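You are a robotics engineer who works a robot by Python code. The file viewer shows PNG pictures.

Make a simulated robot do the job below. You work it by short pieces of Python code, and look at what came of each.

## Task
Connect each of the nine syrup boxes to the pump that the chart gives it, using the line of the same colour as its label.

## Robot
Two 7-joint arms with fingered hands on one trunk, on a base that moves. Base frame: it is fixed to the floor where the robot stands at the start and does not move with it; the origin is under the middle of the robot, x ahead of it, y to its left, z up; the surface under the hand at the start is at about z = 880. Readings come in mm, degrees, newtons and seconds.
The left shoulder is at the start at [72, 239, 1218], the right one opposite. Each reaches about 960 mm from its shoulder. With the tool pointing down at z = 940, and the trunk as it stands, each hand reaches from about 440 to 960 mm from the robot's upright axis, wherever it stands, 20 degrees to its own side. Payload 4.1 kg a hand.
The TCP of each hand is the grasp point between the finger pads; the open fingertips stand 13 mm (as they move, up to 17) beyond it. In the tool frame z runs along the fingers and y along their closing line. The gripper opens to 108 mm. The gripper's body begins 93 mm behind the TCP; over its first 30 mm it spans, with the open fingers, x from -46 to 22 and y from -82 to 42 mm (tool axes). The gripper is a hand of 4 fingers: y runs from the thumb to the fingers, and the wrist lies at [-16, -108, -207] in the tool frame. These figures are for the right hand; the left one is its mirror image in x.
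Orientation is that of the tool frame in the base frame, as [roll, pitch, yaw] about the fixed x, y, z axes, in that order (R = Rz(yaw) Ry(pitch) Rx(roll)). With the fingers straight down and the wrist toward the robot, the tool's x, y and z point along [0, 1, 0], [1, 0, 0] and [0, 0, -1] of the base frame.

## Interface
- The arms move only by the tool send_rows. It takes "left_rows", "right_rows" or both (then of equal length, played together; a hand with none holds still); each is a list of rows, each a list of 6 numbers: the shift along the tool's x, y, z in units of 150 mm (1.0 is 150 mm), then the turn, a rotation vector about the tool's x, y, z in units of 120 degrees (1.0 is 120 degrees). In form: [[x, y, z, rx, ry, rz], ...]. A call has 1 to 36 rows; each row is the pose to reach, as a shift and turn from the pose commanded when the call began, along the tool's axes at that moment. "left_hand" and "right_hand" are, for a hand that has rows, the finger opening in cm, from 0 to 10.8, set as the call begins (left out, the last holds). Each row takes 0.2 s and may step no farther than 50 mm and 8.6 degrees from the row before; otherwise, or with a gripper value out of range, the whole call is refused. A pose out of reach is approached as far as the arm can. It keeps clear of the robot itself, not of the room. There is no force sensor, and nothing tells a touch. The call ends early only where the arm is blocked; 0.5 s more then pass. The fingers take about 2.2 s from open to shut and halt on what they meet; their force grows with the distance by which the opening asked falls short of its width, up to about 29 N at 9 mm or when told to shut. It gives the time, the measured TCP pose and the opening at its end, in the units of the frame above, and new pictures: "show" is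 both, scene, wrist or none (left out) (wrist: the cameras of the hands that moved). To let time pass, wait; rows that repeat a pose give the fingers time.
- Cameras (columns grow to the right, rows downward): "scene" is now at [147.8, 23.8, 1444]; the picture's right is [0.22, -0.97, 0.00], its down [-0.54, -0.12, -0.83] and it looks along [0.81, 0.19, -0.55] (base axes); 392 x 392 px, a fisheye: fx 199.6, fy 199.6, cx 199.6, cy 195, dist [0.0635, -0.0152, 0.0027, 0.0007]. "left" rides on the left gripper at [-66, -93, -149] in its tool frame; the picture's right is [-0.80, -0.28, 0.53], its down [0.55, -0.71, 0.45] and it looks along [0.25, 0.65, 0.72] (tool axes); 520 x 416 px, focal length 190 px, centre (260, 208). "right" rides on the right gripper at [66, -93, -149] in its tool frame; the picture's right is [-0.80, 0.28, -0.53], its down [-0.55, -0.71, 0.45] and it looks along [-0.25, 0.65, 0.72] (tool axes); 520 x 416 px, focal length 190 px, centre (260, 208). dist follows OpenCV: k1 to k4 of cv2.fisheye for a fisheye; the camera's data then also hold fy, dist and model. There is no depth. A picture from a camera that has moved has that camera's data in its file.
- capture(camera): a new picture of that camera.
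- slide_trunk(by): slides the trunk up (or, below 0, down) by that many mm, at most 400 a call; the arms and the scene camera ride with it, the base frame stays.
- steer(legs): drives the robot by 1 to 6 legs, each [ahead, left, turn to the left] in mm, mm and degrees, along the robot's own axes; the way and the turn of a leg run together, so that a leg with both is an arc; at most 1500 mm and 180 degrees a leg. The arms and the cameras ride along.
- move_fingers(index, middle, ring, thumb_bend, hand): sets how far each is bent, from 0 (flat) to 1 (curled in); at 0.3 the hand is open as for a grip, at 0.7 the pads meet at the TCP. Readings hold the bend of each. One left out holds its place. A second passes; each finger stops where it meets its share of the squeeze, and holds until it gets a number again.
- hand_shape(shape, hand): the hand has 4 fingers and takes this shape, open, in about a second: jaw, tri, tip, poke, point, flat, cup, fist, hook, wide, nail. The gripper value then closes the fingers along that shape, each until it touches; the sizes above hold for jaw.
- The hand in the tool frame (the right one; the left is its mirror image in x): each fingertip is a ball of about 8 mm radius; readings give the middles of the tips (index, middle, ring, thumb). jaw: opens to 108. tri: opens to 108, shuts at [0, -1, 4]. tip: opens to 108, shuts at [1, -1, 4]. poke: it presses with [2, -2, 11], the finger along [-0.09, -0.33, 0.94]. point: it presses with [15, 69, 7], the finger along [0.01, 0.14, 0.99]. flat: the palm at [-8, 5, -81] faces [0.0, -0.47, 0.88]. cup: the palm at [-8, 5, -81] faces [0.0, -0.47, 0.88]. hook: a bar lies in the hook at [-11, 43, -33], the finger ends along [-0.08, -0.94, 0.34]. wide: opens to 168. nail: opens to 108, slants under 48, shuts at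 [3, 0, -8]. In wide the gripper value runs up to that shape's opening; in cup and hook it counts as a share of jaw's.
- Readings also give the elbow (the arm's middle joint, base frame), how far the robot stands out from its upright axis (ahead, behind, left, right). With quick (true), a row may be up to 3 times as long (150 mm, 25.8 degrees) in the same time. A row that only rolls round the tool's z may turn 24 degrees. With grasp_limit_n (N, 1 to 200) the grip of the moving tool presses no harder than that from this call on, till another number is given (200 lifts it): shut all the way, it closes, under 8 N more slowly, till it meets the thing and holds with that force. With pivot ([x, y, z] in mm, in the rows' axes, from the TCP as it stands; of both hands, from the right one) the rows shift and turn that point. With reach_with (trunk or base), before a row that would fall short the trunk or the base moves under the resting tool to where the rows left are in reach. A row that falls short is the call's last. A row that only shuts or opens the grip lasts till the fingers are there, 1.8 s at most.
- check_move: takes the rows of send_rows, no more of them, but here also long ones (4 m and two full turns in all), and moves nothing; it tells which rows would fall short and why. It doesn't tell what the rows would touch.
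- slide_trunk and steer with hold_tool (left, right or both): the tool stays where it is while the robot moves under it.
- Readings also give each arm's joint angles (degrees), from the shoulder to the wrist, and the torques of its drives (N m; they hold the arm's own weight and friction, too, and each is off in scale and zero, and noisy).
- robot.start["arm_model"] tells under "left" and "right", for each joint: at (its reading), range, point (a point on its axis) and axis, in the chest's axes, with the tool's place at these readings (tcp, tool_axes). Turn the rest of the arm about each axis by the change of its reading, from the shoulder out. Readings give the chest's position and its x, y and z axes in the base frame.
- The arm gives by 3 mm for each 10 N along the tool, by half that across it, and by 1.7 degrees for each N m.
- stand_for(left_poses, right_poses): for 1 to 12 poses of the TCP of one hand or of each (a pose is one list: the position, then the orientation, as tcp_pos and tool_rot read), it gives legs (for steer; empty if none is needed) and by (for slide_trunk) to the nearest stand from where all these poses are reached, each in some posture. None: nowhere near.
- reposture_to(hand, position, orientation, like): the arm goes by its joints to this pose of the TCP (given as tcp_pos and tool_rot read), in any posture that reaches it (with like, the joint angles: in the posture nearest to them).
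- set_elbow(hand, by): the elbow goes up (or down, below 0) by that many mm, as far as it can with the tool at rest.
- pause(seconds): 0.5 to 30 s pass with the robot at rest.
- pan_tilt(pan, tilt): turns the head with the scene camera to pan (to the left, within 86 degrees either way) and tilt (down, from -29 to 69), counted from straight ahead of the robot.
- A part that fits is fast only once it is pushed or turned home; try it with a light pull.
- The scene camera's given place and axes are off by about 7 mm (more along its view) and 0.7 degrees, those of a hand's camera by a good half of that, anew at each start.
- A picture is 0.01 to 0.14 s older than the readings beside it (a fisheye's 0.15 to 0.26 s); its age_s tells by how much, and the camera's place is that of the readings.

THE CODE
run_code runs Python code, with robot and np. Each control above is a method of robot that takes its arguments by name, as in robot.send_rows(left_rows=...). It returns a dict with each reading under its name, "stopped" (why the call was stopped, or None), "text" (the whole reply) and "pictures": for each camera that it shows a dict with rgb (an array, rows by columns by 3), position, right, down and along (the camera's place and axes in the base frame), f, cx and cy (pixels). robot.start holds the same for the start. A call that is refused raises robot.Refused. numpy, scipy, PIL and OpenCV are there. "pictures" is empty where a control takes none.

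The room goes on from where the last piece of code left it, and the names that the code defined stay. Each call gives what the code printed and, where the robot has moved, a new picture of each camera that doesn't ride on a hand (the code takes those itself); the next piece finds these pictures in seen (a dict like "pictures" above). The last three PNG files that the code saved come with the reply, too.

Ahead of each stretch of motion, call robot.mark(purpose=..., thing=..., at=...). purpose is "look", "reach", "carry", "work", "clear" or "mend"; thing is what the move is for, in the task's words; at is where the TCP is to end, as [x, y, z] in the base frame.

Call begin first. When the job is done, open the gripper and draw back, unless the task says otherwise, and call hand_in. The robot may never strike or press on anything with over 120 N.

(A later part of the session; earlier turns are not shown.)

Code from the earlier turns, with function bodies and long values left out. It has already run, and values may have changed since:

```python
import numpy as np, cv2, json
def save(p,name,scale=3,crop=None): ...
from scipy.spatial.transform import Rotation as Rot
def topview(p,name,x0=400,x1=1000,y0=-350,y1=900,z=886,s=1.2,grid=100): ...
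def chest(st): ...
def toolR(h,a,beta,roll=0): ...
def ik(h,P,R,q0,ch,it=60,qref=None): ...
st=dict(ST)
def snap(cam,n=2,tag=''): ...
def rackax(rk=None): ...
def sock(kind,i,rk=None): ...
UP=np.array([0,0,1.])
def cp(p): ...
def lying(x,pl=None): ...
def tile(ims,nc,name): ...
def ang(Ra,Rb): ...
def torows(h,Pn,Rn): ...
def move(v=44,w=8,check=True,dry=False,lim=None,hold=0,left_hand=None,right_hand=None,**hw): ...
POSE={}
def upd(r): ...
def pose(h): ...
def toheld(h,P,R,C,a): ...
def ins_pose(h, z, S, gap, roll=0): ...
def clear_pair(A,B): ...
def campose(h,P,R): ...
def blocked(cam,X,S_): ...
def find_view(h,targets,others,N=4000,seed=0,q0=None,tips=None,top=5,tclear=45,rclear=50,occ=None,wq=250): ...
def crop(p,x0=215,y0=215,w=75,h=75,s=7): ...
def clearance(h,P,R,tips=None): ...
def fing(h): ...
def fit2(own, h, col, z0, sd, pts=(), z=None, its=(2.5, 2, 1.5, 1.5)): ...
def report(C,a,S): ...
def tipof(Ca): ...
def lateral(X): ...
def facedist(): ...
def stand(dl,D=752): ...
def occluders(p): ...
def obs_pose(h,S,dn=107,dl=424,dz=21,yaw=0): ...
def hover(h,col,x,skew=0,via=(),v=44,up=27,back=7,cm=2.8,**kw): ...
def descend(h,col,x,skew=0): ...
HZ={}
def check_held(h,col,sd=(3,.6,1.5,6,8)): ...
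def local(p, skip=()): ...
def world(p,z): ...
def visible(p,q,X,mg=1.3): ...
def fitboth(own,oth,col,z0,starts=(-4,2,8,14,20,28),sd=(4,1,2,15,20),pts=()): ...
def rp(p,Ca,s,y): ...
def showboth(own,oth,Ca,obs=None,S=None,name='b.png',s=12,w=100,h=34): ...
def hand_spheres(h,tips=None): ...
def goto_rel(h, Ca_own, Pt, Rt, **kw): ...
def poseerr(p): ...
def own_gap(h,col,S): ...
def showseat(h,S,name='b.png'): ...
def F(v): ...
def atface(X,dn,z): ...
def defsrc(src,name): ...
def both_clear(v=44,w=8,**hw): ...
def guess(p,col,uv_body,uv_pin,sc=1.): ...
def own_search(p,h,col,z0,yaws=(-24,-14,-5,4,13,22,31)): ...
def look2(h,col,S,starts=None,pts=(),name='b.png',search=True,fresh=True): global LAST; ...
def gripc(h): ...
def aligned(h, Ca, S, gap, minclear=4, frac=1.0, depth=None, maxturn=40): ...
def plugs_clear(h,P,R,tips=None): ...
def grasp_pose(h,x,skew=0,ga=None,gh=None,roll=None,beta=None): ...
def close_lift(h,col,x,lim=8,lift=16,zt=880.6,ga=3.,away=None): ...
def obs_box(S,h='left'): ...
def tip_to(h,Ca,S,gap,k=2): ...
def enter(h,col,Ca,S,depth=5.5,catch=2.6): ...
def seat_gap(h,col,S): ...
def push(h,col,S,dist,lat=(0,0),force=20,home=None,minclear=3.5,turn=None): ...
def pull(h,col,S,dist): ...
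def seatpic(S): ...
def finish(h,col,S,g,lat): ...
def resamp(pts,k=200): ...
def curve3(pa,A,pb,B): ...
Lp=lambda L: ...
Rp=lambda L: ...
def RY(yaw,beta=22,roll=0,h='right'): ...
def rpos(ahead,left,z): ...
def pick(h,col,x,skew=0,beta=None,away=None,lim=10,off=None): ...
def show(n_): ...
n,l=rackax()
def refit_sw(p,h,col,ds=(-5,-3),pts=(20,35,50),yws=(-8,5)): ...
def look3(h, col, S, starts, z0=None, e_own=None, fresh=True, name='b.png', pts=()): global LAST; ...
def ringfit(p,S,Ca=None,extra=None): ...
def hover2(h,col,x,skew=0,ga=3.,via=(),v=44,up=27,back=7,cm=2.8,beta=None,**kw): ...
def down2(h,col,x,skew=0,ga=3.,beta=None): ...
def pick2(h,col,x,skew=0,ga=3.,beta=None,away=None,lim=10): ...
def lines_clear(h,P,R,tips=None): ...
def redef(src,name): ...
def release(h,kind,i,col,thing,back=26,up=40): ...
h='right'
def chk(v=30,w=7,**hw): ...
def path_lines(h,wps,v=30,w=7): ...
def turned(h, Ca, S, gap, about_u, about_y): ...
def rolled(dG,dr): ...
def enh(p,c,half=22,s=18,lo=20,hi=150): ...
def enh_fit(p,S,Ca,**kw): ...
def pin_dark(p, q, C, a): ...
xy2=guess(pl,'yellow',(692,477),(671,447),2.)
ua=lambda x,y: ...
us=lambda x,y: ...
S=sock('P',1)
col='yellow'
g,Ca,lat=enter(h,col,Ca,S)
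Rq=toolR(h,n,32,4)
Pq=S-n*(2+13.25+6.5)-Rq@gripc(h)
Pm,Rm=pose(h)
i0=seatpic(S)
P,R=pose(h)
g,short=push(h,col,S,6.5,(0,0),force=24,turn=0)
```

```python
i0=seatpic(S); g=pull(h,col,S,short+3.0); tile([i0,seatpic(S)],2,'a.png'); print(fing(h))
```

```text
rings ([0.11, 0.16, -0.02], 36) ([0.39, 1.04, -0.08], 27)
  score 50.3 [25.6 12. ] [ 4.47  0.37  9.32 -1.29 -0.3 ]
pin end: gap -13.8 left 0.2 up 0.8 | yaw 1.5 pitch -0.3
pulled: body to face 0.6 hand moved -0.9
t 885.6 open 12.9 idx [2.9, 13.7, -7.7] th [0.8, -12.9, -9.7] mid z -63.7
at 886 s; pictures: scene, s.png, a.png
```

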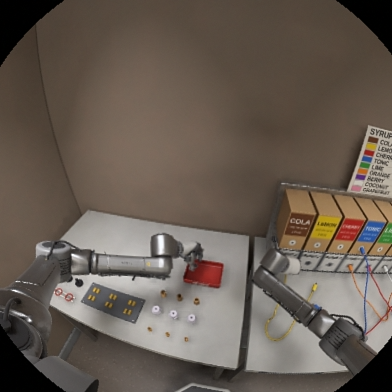

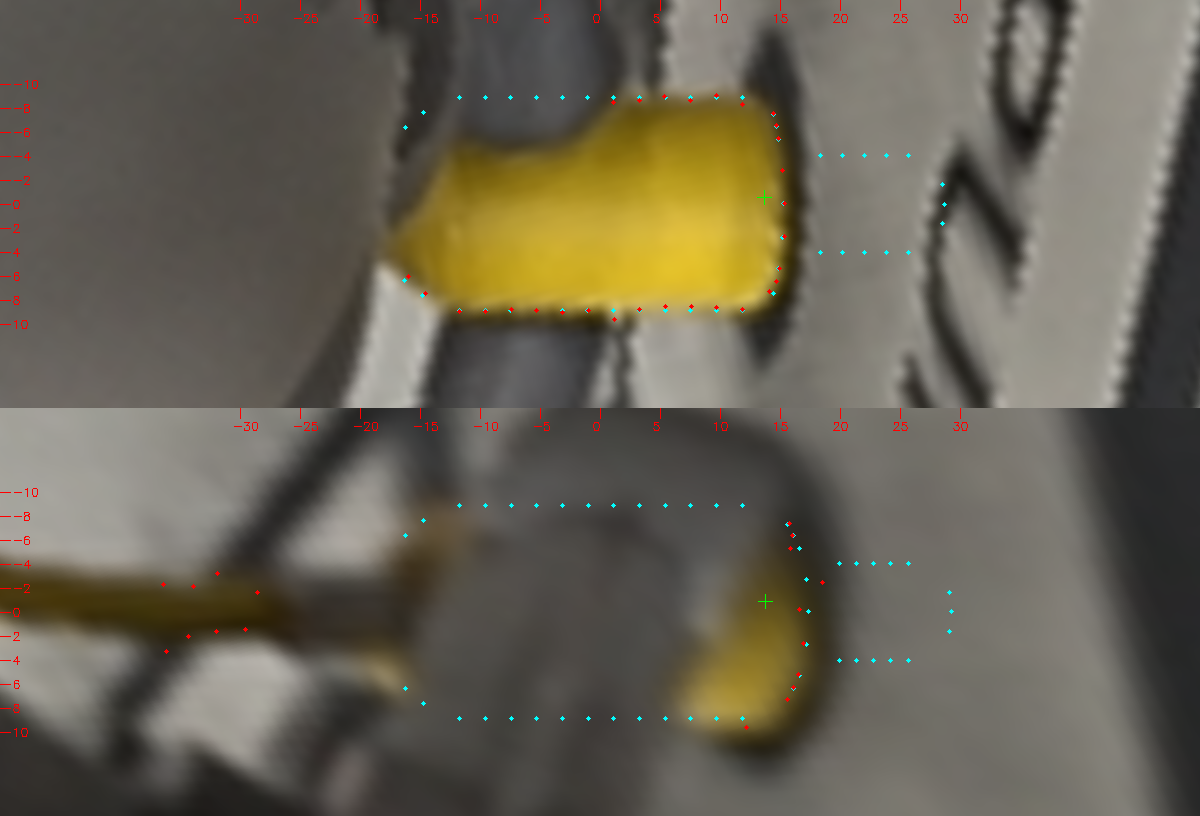

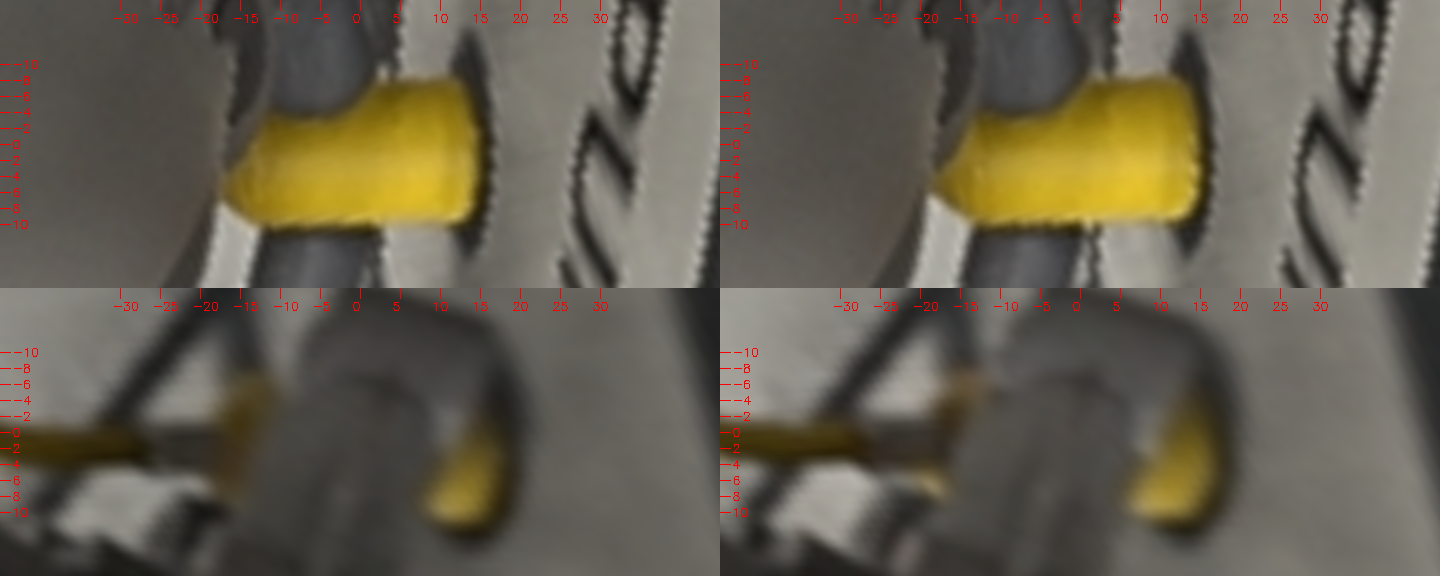

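```python
wrel=release(h,'P',1,'yellow','lemon (yellow) plug',back=22,up=38)
S=sock('B',2); Po,Ro=obs_box(S)
wr=wrel+[(np.array([765,660,985.]),RY(8,30,0))]
Pl0=pose('left')[0]; wl=[(Pl0+UP*90-l*25,Ro),(Po+l*170-n*10,Ro)]
cl=both_clear(right=wr,left=wl,v=30,w=7); print(path_lines(h,wr),chk(30,7,right=wr,left=wl))
robot.mark(purpose='reach',thing='lemon (yellow) line, plug for the lemon box',at=F(grasp_pose(h,xy2,10)[0]))
move(right=wr,left=wl,v=30,w=7)
pr=snap('right',2); pl=snap('left',2); ps=snap('scene',2); print(local(pr),local(pl)); save(pr,'b.png',2); save(pl,'c.png',2)
topview(cp(ps),'a.png',x0=400,x1=1000,y0=50,y1=900,z=886,s=1.8,grid=100)
```

```text
right opening 28.9 tips [[1.3, 21.4, -7.6], [-9.7, -4.6, -52.2], [-27.2, -6.6, -60.6], [0.4, -22.6, -8.2]] t 887.1
arms, rack, table, plugs: [[192, 184, 177, 173, 166, 158, 149, 142, 139], [19, 28, 40, 52, 65, 77, 90, 102, 106], [60, 76, 88, 91, 94, 97, 101, 103, 104], [8, 20, 30, 35, 44, 57, 70, 83, 88]]
{'P1': 19.5} 9 rows: every row is in reach
right at [764.94 662.02 982.75] off [-0.06  2.02 -2.25] 0.2 deg open 28.5 q [  24   30  -45   97   -8 -102  143] elbow z 1122.9
left at [ 717.55  963.96 1112.92] off [-1.83 -0.19  1.5 ] 0.2 deg open 16.9 q [ 58  42 -72 113  33 -61  81] elbow z 1299.4
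(['P2', 'P3', 'B2', 'B3'], [0.04, -0.61, -0.12, 0.04, 0.0, -0.03], 0.07) (['P2', 'P3', 'B1', 'B2', 'B3'], [-0.03, 0.25, 0.2, -0.08, 0.01, 0.02], 0.07)
at 889 s; pictures: scene, b.png, c.png, a.png
```

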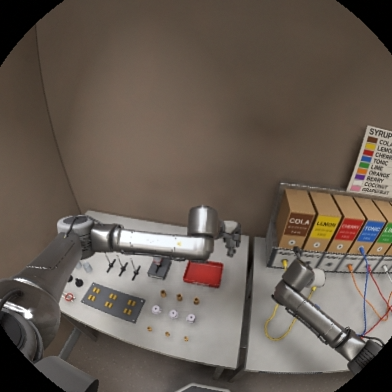

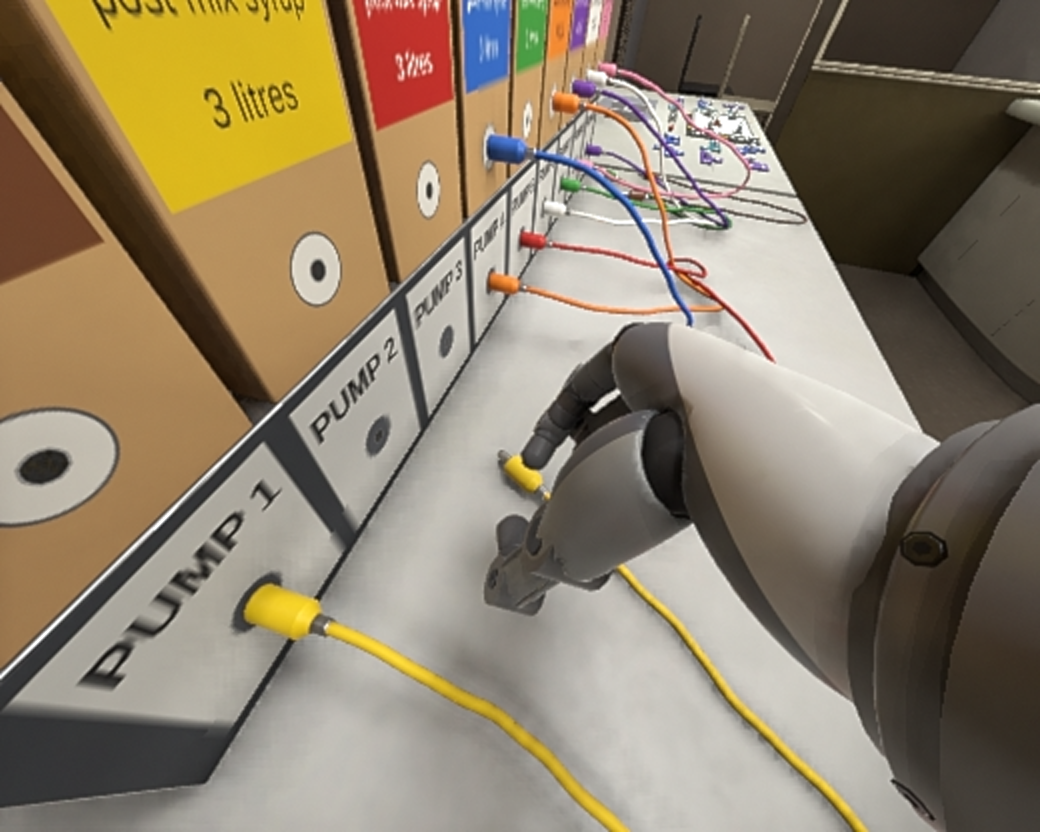

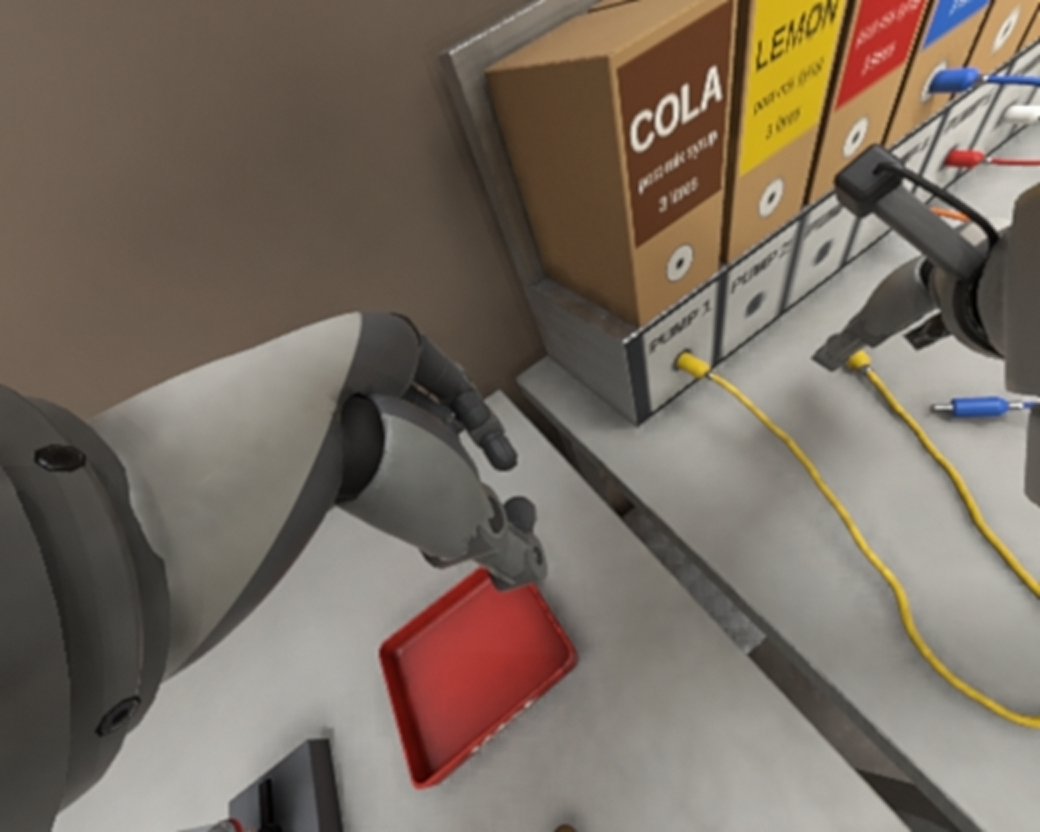

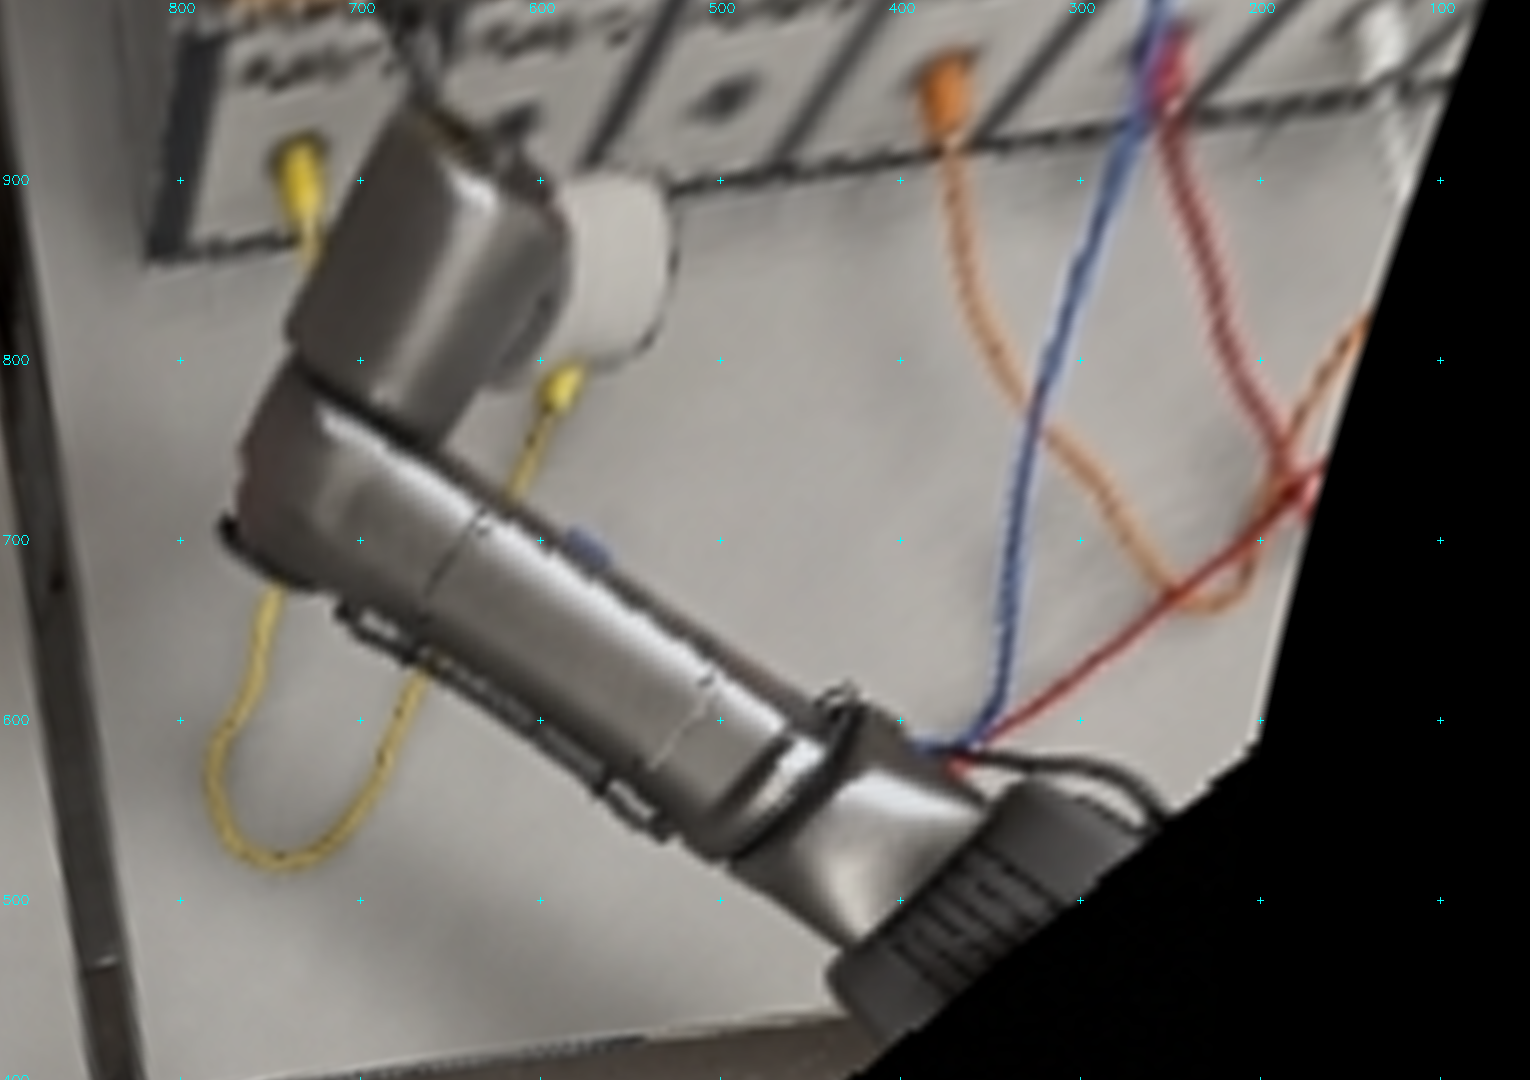

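```python
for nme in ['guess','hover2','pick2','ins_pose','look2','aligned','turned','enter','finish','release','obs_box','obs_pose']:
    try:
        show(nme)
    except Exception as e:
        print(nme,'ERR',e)
save(pr['rgb'],'a.png',2) if False else None
```

```text
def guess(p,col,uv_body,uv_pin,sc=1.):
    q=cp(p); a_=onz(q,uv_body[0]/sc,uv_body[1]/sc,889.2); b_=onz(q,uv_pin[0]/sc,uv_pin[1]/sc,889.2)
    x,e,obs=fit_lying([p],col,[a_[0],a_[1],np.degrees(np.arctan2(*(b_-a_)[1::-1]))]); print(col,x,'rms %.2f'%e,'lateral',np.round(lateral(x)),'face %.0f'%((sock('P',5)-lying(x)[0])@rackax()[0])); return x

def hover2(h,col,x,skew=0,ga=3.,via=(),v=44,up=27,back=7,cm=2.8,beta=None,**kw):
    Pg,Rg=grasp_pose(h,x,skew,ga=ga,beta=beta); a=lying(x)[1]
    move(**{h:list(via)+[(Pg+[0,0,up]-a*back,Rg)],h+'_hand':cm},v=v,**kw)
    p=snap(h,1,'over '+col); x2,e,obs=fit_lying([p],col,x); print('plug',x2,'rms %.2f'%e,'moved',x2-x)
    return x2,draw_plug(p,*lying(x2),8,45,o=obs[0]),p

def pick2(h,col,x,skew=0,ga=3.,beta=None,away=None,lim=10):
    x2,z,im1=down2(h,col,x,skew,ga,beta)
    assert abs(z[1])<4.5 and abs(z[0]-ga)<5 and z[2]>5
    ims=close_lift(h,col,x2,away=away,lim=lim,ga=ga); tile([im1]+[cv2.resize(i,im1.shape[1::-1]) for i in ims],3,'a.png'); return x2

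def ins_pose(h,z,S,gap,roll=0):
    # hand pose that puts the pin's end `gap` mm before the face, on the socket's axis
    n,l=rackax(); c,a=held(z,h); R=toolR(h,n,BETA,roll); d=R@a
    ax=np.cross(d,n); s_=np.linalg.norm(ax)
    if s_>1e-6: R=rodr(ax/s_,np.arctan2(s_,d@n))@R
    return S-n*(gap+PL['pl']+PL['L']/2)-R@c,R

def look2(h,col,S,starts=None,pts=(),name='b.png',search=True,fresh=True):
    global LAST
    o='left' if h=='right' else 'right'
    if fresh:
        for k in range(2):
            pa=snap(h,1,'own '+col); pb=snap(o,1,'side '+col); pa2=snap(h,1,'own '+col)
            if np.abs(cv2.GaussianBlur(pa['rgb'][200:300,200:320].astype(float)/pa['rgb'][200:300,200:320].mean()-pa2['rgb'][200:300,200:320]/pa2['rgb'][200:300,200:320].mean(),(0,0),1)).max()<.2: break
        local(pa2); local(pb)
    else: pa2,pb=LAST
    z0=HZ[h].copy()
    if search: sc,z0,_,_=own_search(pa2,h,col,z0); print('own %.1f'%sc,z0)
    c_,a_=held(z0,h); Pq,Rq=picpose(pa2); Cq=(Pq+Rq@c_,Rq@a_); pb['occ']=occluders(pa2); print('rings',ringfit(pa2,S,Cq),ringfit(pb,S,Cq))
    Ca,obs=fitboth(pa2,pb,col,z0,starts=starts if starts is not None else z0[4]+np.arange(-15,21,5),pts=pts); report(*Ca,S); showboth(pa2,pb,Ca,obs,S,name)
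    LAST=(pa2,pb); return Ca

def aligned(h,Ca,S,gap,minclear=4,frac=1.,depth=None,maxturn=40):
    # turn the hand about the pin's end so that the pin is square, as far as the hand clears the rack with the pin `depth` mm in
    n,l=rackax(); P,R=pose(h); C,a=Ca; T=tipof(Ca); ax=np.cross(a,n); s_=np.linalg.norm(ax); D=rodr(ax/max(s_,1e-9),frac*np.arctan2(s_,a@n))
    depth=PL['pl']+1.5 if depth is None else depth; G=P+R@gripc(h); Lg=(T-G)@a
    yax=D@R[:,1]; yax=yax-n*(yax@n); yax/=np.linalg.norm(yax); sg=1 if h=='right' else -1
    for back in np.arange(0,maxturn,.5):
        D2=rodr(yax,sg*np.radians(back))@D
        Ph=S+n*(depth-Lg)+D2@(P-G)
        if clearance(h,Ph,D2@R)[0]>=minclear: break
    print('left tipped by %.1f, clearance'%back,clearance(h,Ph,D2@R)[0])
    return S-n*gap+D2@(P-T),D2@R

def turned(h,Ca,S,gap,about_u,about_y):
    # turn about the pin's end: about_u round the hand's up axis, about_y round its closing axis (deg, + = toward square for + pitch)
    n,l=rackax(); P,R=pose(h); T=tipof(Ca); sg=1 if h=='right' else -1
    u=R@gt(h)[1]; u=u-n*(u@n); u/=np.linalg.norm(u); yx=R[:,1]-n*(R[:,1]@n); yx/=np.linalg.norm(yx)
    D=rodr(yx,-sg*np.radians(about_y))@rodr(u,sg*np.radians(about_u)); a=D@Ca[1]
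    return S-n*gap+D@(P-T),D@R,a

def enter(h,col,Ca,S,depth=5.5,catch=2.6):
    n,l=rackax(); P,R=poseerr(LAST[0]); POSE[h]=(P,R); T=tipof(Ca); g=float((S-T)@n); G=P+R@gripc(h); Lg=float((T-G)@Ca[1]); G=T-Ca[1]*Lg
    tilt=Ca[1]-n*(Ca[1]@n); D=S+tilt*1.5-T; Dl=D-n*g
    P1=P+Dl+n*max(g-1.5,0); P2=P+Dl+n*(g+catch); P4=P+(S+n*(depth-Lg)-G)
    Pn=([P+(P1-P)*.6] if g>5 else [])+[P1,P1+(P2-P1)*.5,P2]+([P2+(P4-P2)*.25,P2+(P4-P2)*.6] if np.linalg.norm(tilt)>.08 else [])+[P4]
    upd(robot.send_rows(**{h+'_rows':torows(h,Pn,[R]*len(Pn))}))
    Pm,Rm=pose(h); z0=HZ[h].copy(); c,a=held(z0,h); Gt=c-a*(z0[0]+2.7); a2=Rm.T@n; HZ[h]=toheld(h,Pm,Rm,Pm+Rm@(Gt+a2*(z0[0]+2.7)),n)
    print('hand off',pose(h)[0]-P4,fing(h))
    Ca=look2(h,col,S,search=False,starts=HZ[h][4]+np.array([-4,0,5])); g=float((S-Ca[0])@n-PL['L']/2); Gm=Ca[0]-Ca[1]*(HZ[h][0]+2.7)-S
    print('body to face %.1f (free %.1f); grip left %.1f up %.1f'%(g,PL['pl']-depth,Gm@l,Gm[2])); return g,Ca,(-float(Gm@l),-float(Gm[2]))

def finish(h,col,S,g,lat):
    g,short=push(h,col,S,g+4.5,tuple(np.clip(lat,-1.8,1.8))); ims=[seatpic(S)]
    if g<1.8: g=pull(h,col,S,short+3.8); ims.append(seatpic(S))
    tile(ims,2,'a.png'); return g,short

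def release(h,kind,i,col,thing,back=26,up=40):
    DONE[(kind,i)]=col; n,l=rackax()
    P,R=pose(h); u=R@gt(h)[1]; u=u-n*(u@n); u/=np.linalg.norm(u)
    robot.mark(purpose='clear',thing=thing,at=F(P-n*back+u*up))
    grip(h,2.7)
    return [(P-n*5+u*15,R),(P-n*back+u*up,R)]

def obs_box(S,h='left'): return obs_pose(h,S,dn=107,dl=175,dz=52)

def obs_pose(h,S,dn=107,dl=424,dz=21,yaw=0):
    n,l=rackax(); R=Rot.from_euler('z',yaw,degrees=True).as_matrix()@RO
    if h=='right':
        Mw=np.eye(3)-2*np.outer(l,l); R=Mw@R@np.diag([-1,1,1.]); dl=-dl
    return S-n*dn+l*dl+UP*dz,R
at 889 s; pictures: none, as the robot has not moved
```

```python
from PIL import Image
pr=snap('right',1,'r'); pl=snap('left',1,'l'); ps=snap('scene',1,'s')
for p_,n_ in ((pr,'a.png'),(pl,'b.png'),(ps,'c.png')):
    im=p_['rgb']; Image.fromarray(cv2.resize(im,None,fx=2,fy=2,interpolation=cv2.INTER_CUBIC)).save(n_)
print(pose('right'),pose('left'))
```

```text
(array([764.94, 662.02, 982.75]), array([[ 0.86,  0.14,  0.5 ],
       [ 0.12, -0.99,  0.07],
       [ 0.5 , -0.  , -0.86]])) (array([ 717.55,  963.96, 1112.92]), array([[ 0.14,  0.99, -0.  ],
       [ 0.96, -0.13, -0.26],
       [-0.26,  0.04, -0.96]]))
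at 889 s; pictures: a.png, b.png, c.png
```

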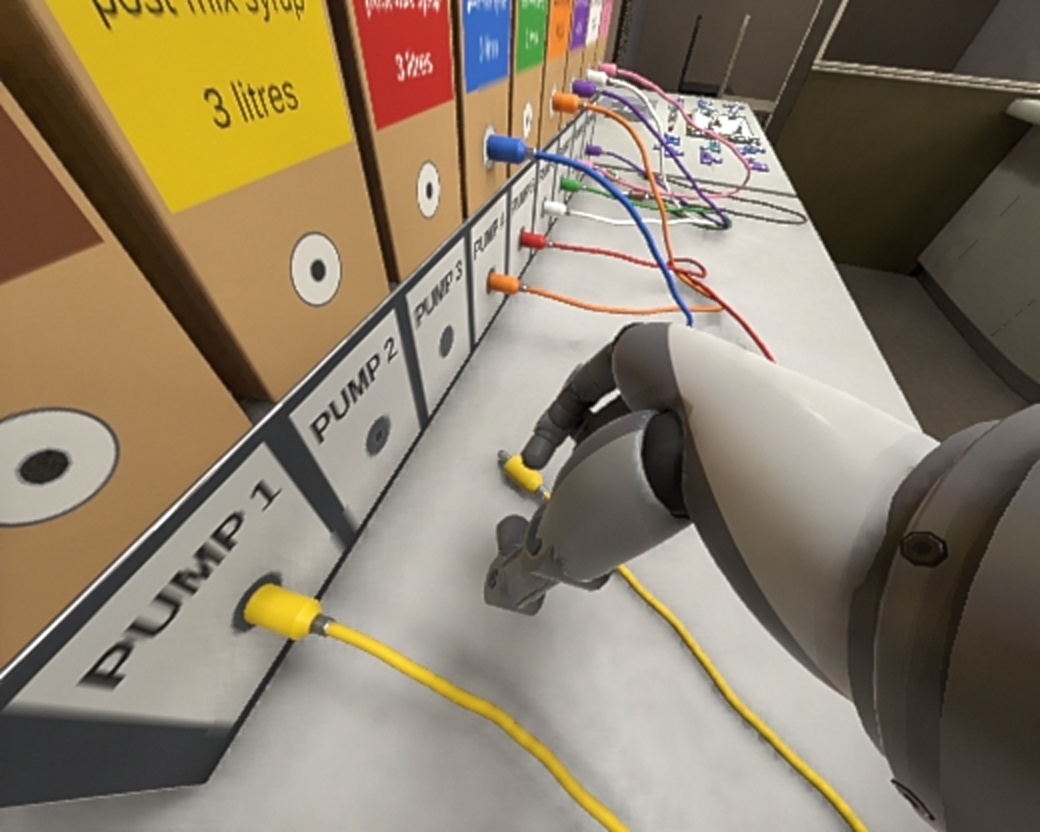

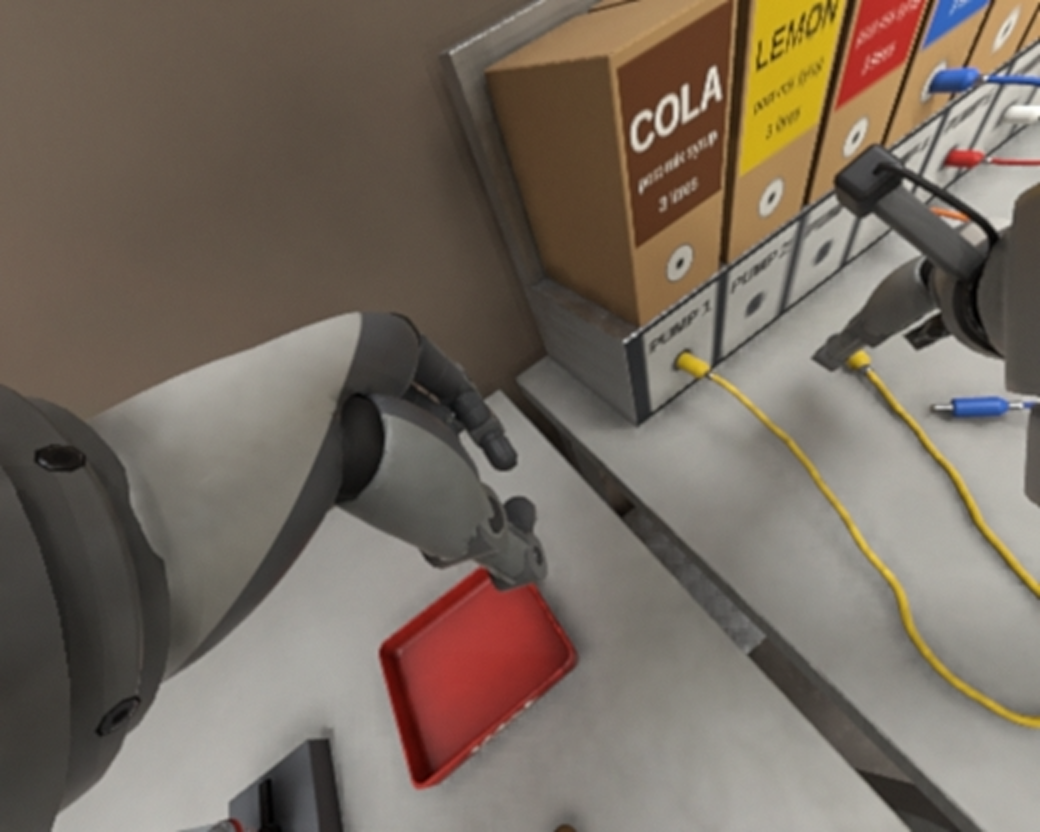

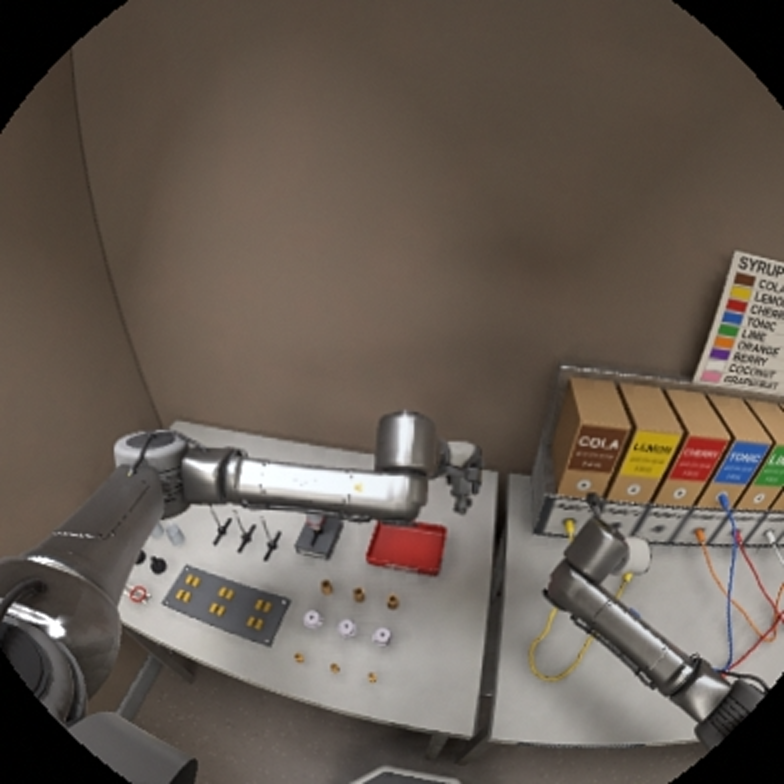

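```python
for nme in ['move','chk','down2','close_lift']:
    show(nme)
print(local(pr),local(pl))
x=guess(pr,'yellow',(522,473),(503,456),2.)
Pg,Rg=grasp_pose('right',x,18,ga=3); print(Pg,clearance('right',Pg,Rg),lines_clear('right',Pg,Rg),plugs_clear('right',Pg,Rg))
print(HZ,S,sock('P',2),sock('P',1))
```

```text
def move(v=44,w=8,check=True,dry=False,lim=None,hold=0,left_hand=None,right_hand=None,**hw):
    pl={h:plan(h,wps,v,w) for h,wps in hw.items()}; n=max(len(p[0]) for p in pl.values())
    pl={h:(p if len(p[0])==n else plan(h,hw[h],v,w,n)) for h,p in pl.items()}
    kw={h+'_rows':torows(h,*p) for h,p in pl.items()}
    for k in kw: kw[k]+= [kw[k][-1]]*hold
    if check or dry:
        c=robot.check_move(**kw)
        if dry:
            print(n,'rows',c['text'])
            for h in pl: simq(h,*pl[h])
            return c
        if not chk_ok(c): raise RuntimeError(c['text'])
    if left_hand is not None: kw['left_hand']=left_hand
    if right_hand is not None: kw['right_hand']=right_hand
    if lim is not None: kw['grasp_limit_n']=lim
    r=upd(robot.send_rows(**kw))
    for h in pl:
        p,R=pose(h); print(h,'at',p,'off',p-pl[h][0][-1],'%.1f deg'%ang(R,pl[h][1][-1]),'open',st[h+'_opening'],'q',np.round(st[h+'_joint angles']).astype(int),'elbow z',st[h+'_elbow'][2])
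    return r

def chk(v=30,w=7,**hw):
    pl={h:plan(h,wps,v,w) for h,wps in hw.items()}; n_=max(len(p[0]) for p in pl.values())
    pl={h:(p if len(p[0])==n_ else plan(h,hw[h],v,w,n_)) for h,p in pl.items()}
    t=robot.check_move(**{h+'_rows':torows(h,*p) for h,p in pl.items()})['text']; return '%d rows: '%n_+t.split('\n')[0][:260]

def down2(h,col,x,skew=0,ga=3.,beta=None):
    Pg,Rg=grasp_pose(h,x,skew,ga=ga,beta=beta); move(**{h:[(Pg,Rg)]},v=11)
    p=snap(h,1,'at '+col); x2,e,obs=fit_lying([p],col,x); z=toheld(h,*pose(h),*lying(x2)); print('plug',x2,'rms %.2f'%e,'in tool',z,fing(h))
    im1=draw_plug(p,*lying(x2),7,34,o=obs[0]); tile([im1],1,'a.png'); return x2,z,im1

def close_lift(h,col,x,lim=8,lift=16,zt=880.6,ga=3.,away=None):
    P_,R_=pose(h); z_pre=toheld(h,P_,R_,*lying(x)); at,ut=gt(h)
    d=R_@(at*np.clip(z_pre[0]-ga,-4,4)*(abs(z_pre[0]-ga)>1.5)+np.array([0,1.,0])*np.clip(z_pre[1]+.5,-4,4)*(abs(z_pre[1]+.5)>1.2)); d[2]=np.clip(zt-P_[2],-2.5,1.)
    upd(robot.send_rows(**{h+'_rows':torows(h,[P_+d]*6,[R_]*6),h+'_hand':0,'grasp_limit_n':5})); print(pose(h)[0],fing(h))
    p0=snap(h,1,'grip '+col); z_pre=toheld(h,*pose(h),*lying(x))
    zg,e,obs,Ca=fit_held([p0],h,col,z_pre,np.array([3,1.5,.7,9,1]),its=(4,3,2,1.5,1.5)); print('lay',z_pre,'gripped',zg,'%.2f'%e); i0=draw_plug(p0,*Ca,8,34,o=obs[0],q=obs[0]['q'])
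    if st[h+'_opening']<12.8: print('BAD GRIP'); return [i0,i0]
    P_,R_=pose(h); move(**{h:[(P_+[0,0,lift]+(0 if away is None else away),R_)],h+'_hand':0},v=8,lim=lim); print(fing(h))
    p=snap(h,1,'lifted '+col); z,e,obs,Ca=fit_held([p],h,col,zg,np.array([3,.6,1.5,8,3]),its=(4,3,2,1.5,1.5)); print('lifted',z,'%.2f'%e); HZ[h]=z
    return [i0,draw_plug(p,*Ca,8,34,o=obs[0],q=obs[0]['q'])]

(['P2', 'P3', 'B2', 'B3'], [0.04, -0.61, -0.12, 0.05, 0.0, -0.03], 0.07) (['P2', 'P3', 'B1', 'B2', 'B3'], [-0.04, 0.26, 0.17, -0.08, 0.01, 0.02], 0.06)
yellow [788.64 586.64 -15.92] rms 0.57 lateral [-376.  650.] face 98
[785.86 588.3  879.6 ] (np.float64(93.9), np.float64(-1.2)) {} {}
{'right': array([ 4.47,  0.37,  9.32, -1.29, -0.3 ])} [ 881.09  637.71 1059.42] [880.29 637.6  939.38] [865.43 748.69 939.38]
at 889 s; pictures: none, as the robot has not moved
```

```python
for sk in (0,6,12,18):
    Pg,Rg=grasp_pose('right',x,sk,ga=3); a=lying(x)[1]
    print(sk,chk(30,7,right=[(Pg+[0,0,27]-a*7,Rg),(Pg,Rg)]))
    q_,*_=ik('right',Pg,Rg,np.array(st['right_joint angles']),chest(st)); print(np.round(q_))
print(np.round(st['right_joint angles']))
Po,Ro=obs_box(S); print(Po)
```

```text
0 6 rows: every row is in reach
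[ 24.  -5.   8.  58. -54. -76. 137.]
6 6 rows: every row is in reach
[ 21.  -3.   4.  62. -51. -74. 132.]
12 6 rows: every row is in reach
[ 18.  -1.   1.  66. -48. -71. 128.]
18 6 rows: every row is in reach
[ 16.   1.  -1.  69. -44. -68. 123.]
[  24.   30.  -45.   97.   -8. -102.  143.]
[ 751.83  796.97 1111.42]
at 889 s; pictures: scene
```

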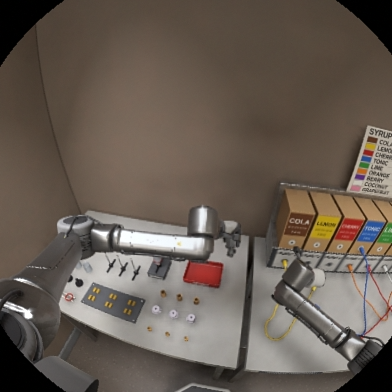

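```python
sk=8
Pg,Rg=grasp_pose('right',x,sk,ga=3)
robot.mark(purpose='reach',thing="yellow line's free plug",at=F(Pg))
x,im,p=hover2(h,col,x,sk,ga=3,v=30,w=7)
tile([im],1,'a.png'); save(p,'b.png',2)
```

```text
right at [779.19 588.8  907.77] off [ 0.09 -0.95  1.17] 0.5 deg open 29.3 q [ 23  26 -41  78 -10 -95 154] elbow z 1112.5
plug [788.57 589.21 -21.99] rms 0.27 moved [-0.07  2.57 -6.07]
at 891 s; pictures: scene, a.png, b.png
```

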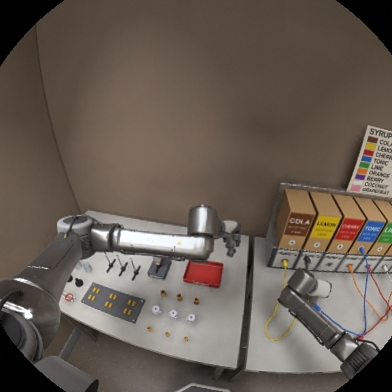

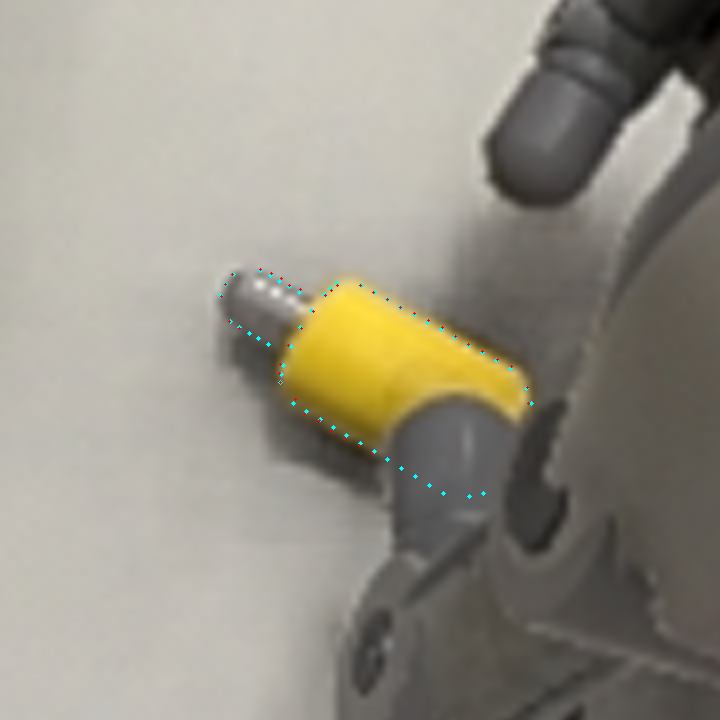

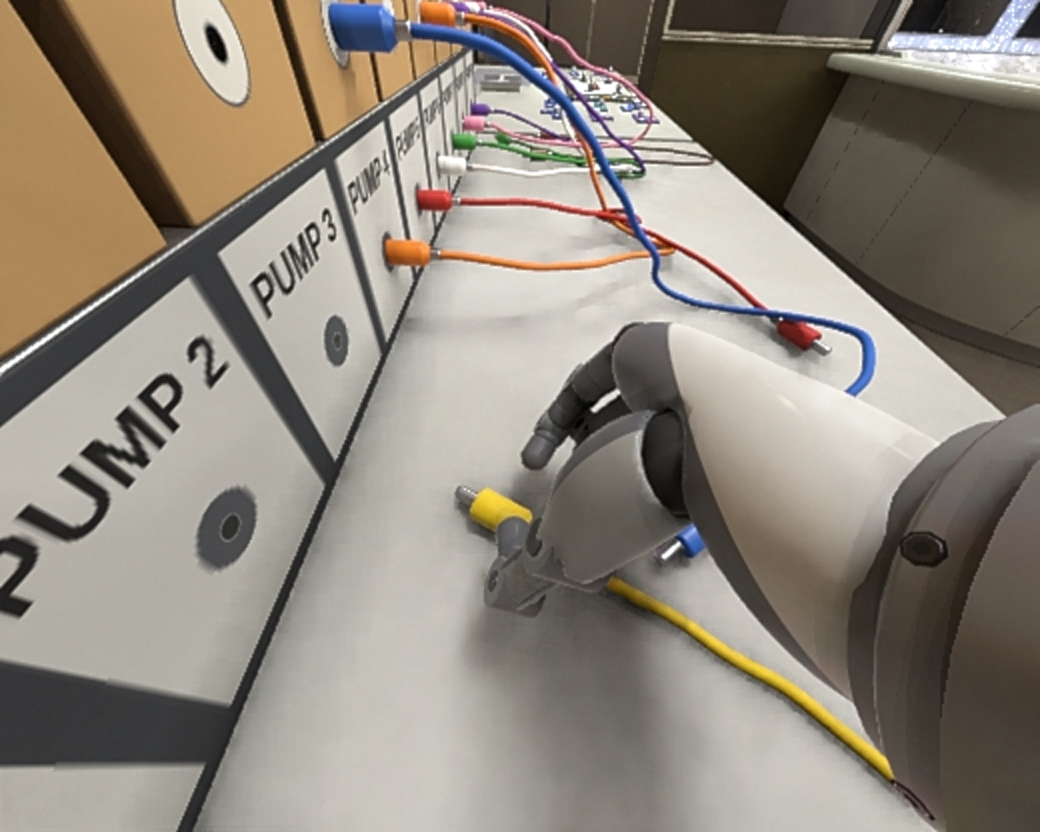

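```python
sk=13
x=pick2(h,col,x,sk,ga=3,lim=10,away=np.array([-6,0,0.]))
```

```text
right at [784.77 590.44 880.44] off [-1.18 -0.49  0.84] 0.3 deg open 29.6 q [ 24  24 -42  71 -11 -92 157] elbow z 1109.9
plug [787.81 589.45 -22.11] rms 0.20 in tool [ 3.18  0.49  8.75 12.9  -0.17] t 891.9 open 29.6 idx [1.3, 21.4, -7.6] th [0.1, -23.4, -8.3] mid z -50.6
[785.05 590.51 880.05] t 893.8 open 15.6 idx [2.2, 15.0, -7.0] th [0.7, -15.8, -9.1] mid z -58.4
lay [ 2.91  0.61  9.14 12.91 -0.13] gripped [ 3.79 -0.32  9.37  9.49 -0.4 ] 0.22
right at [780.72 590.63 897.63] off [1.66 0.12 1.58] 0.2 deg open 15.7 q [ 23  24 -41  76 -11 -94 155] elbow z 1110.2
t 895.5 open 15.7 idx [2.6, 13.8, -8.4] th [0.7, -15.8, -9.1] mid z -60.1
lifted [ 3.77 -0.08  9.19  9.52  0.23] 0.39
at 896 s; pictures: scene, a.png
```

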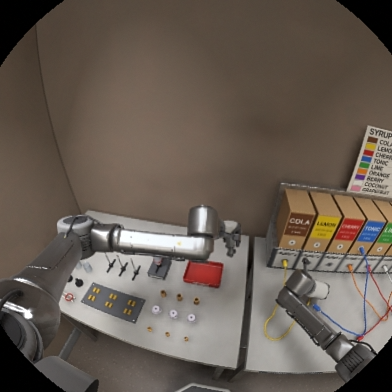

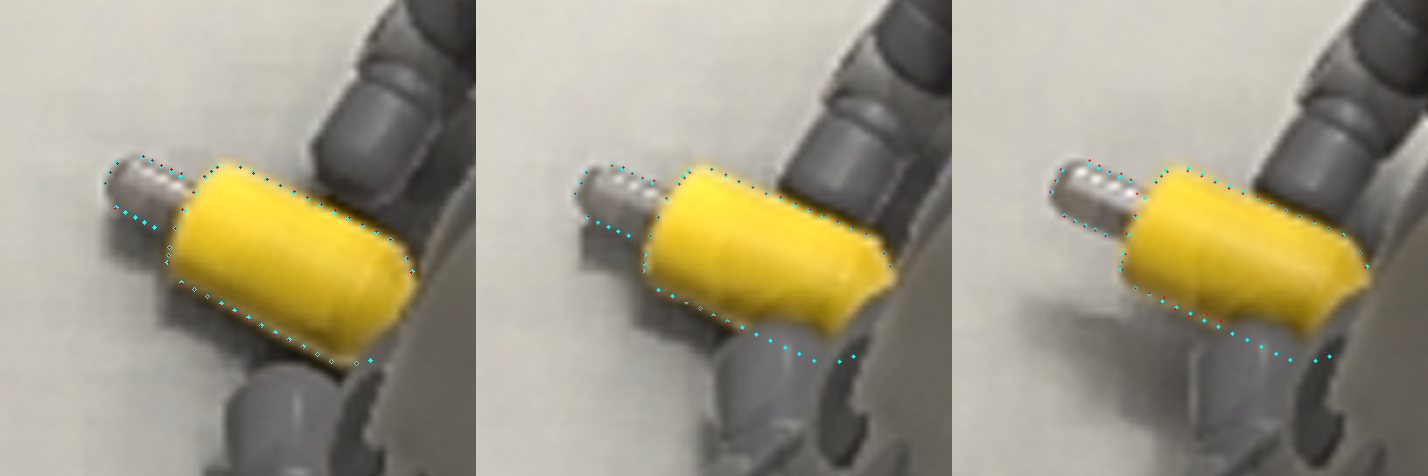

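```python
n,l=rackax()
zi=HZ[h].copy(); zi[3]=-4; zi[4]=0
for roll in (88,95,105):
    Pi,Ri=ins_pose(h,zi,S,16,roll); print(roll,Pi,clearance(h,Pi,Ri),lines_clear(h,Pi,Ri),lines_clear(h,Pi+n*30,Ri),plugs_clear(h,Pi+n*30,Ri))
Pi,Ri=ins_pose(h,zi,S,16,95)
P0,R0=pose(h)
Pa,Ra=ins_pose(h,zi,S-n*60-l*35-UP*100,16,40)
Pb,Rb=ins_pose(h,zi,S-n*35-l*5-UP*20,16,85)
wr=[(Pa,Ra),(Pb,Rb),(Pi,Ri)]
wl=[(Po,Ro)]
print(chk(30,7,right=wr,left=wl)); both_clear(30,7,right=wr,left=wl); print(path_lines(h,wr))
```

```text
88 [ 832.87  640.52 1059.28] (np.float64(41.7), np.float64(135.2)) {} {} {}
95 [ 832.88  640.47 1060.4 ] (np.float64(41.7), np.float64(129.5)) {} {} {}
105 [ 832.92  640.17 1061.97] (np.float64(41.7), np.float64(119.4)) {} {} {}
16 rows: every row is in reach
arms, rack, table, plugs: [[174, 183, 195, 209, 223, 236, 241, 244, 246, 235, 219, 204, 189, 175, 162, 158], [88, 93, 97, 98, 100, 101, 100, 96, 87, 80, 74, 69, 64, 61, 49, 42], [23, 29, 36, 43, 49, 54, 59, 66, 74, 83, 92, 100, 110, 119, 127, 129], [108, 108, 111, 115, 120, 127, 132, 137, 141, 142, 140, 130, 119, 107, 92, 85]]
{}
at 896 s; pictures: scene
```

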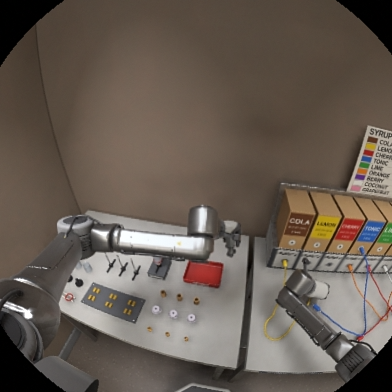

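```python
robot.mark(purpose='carry',thing='yellow line to the lemon box',at=F(Pi))
move(right=wr,left=wl,v=30,w=7,right_hand=0,lim=13)
print(fing(h))
Ca=look2(h,col,S,starts=np.arange(-30,41,10))
save(LAST[0],'a.png',2); save(LAST[1],'c.png',2); print(HZ[h])
```

```text
right at [ 832.77  639.95 1059.11] off [-0.11 -0.52 -1.29] 0.3 deg open 13.3 q [ 23  32   5  81  79 -80 125] elbow z 1143.7
left at [ 753.62  797.51 1108.96] off [ 1.79  0.54 -2.45] 0.6 deg open 16.9 q [ 66  18 -74  94  32 -65  84] elbow z 1289.6
t 899.9 open 13.3 idx [2.0, 13.8, -7.5] th [1.3, -14.8, -9.5] mid z -64.0
own 29.2 [ 5.09 -0.38  7.51 -4.24  1.3 ]
rings ([-0.11, -0.24, -0.69], 48) ([0.03, 0.02, -0.67], 46)
  score 86.9 [22.9 30.4] [ 4.94 -1.18  8.93 -9.45 10.98]
  score 86.3 [22.2 30.4] [ 4.95 -1.16  8.95 -9.45 11.  ]
  score 86.1 [22.4 30.2] [ 5.02 -1.15  8.98 -9.47 10.99]
pin end: gap 15.6 left -5.3 up 1.6 | yaw -11.4 pitch 4.5
[ 4.94 -1.18  8.93 -9.45 10.98]
at 904 s; pictures: scene, b.png, a.png, c.png
```

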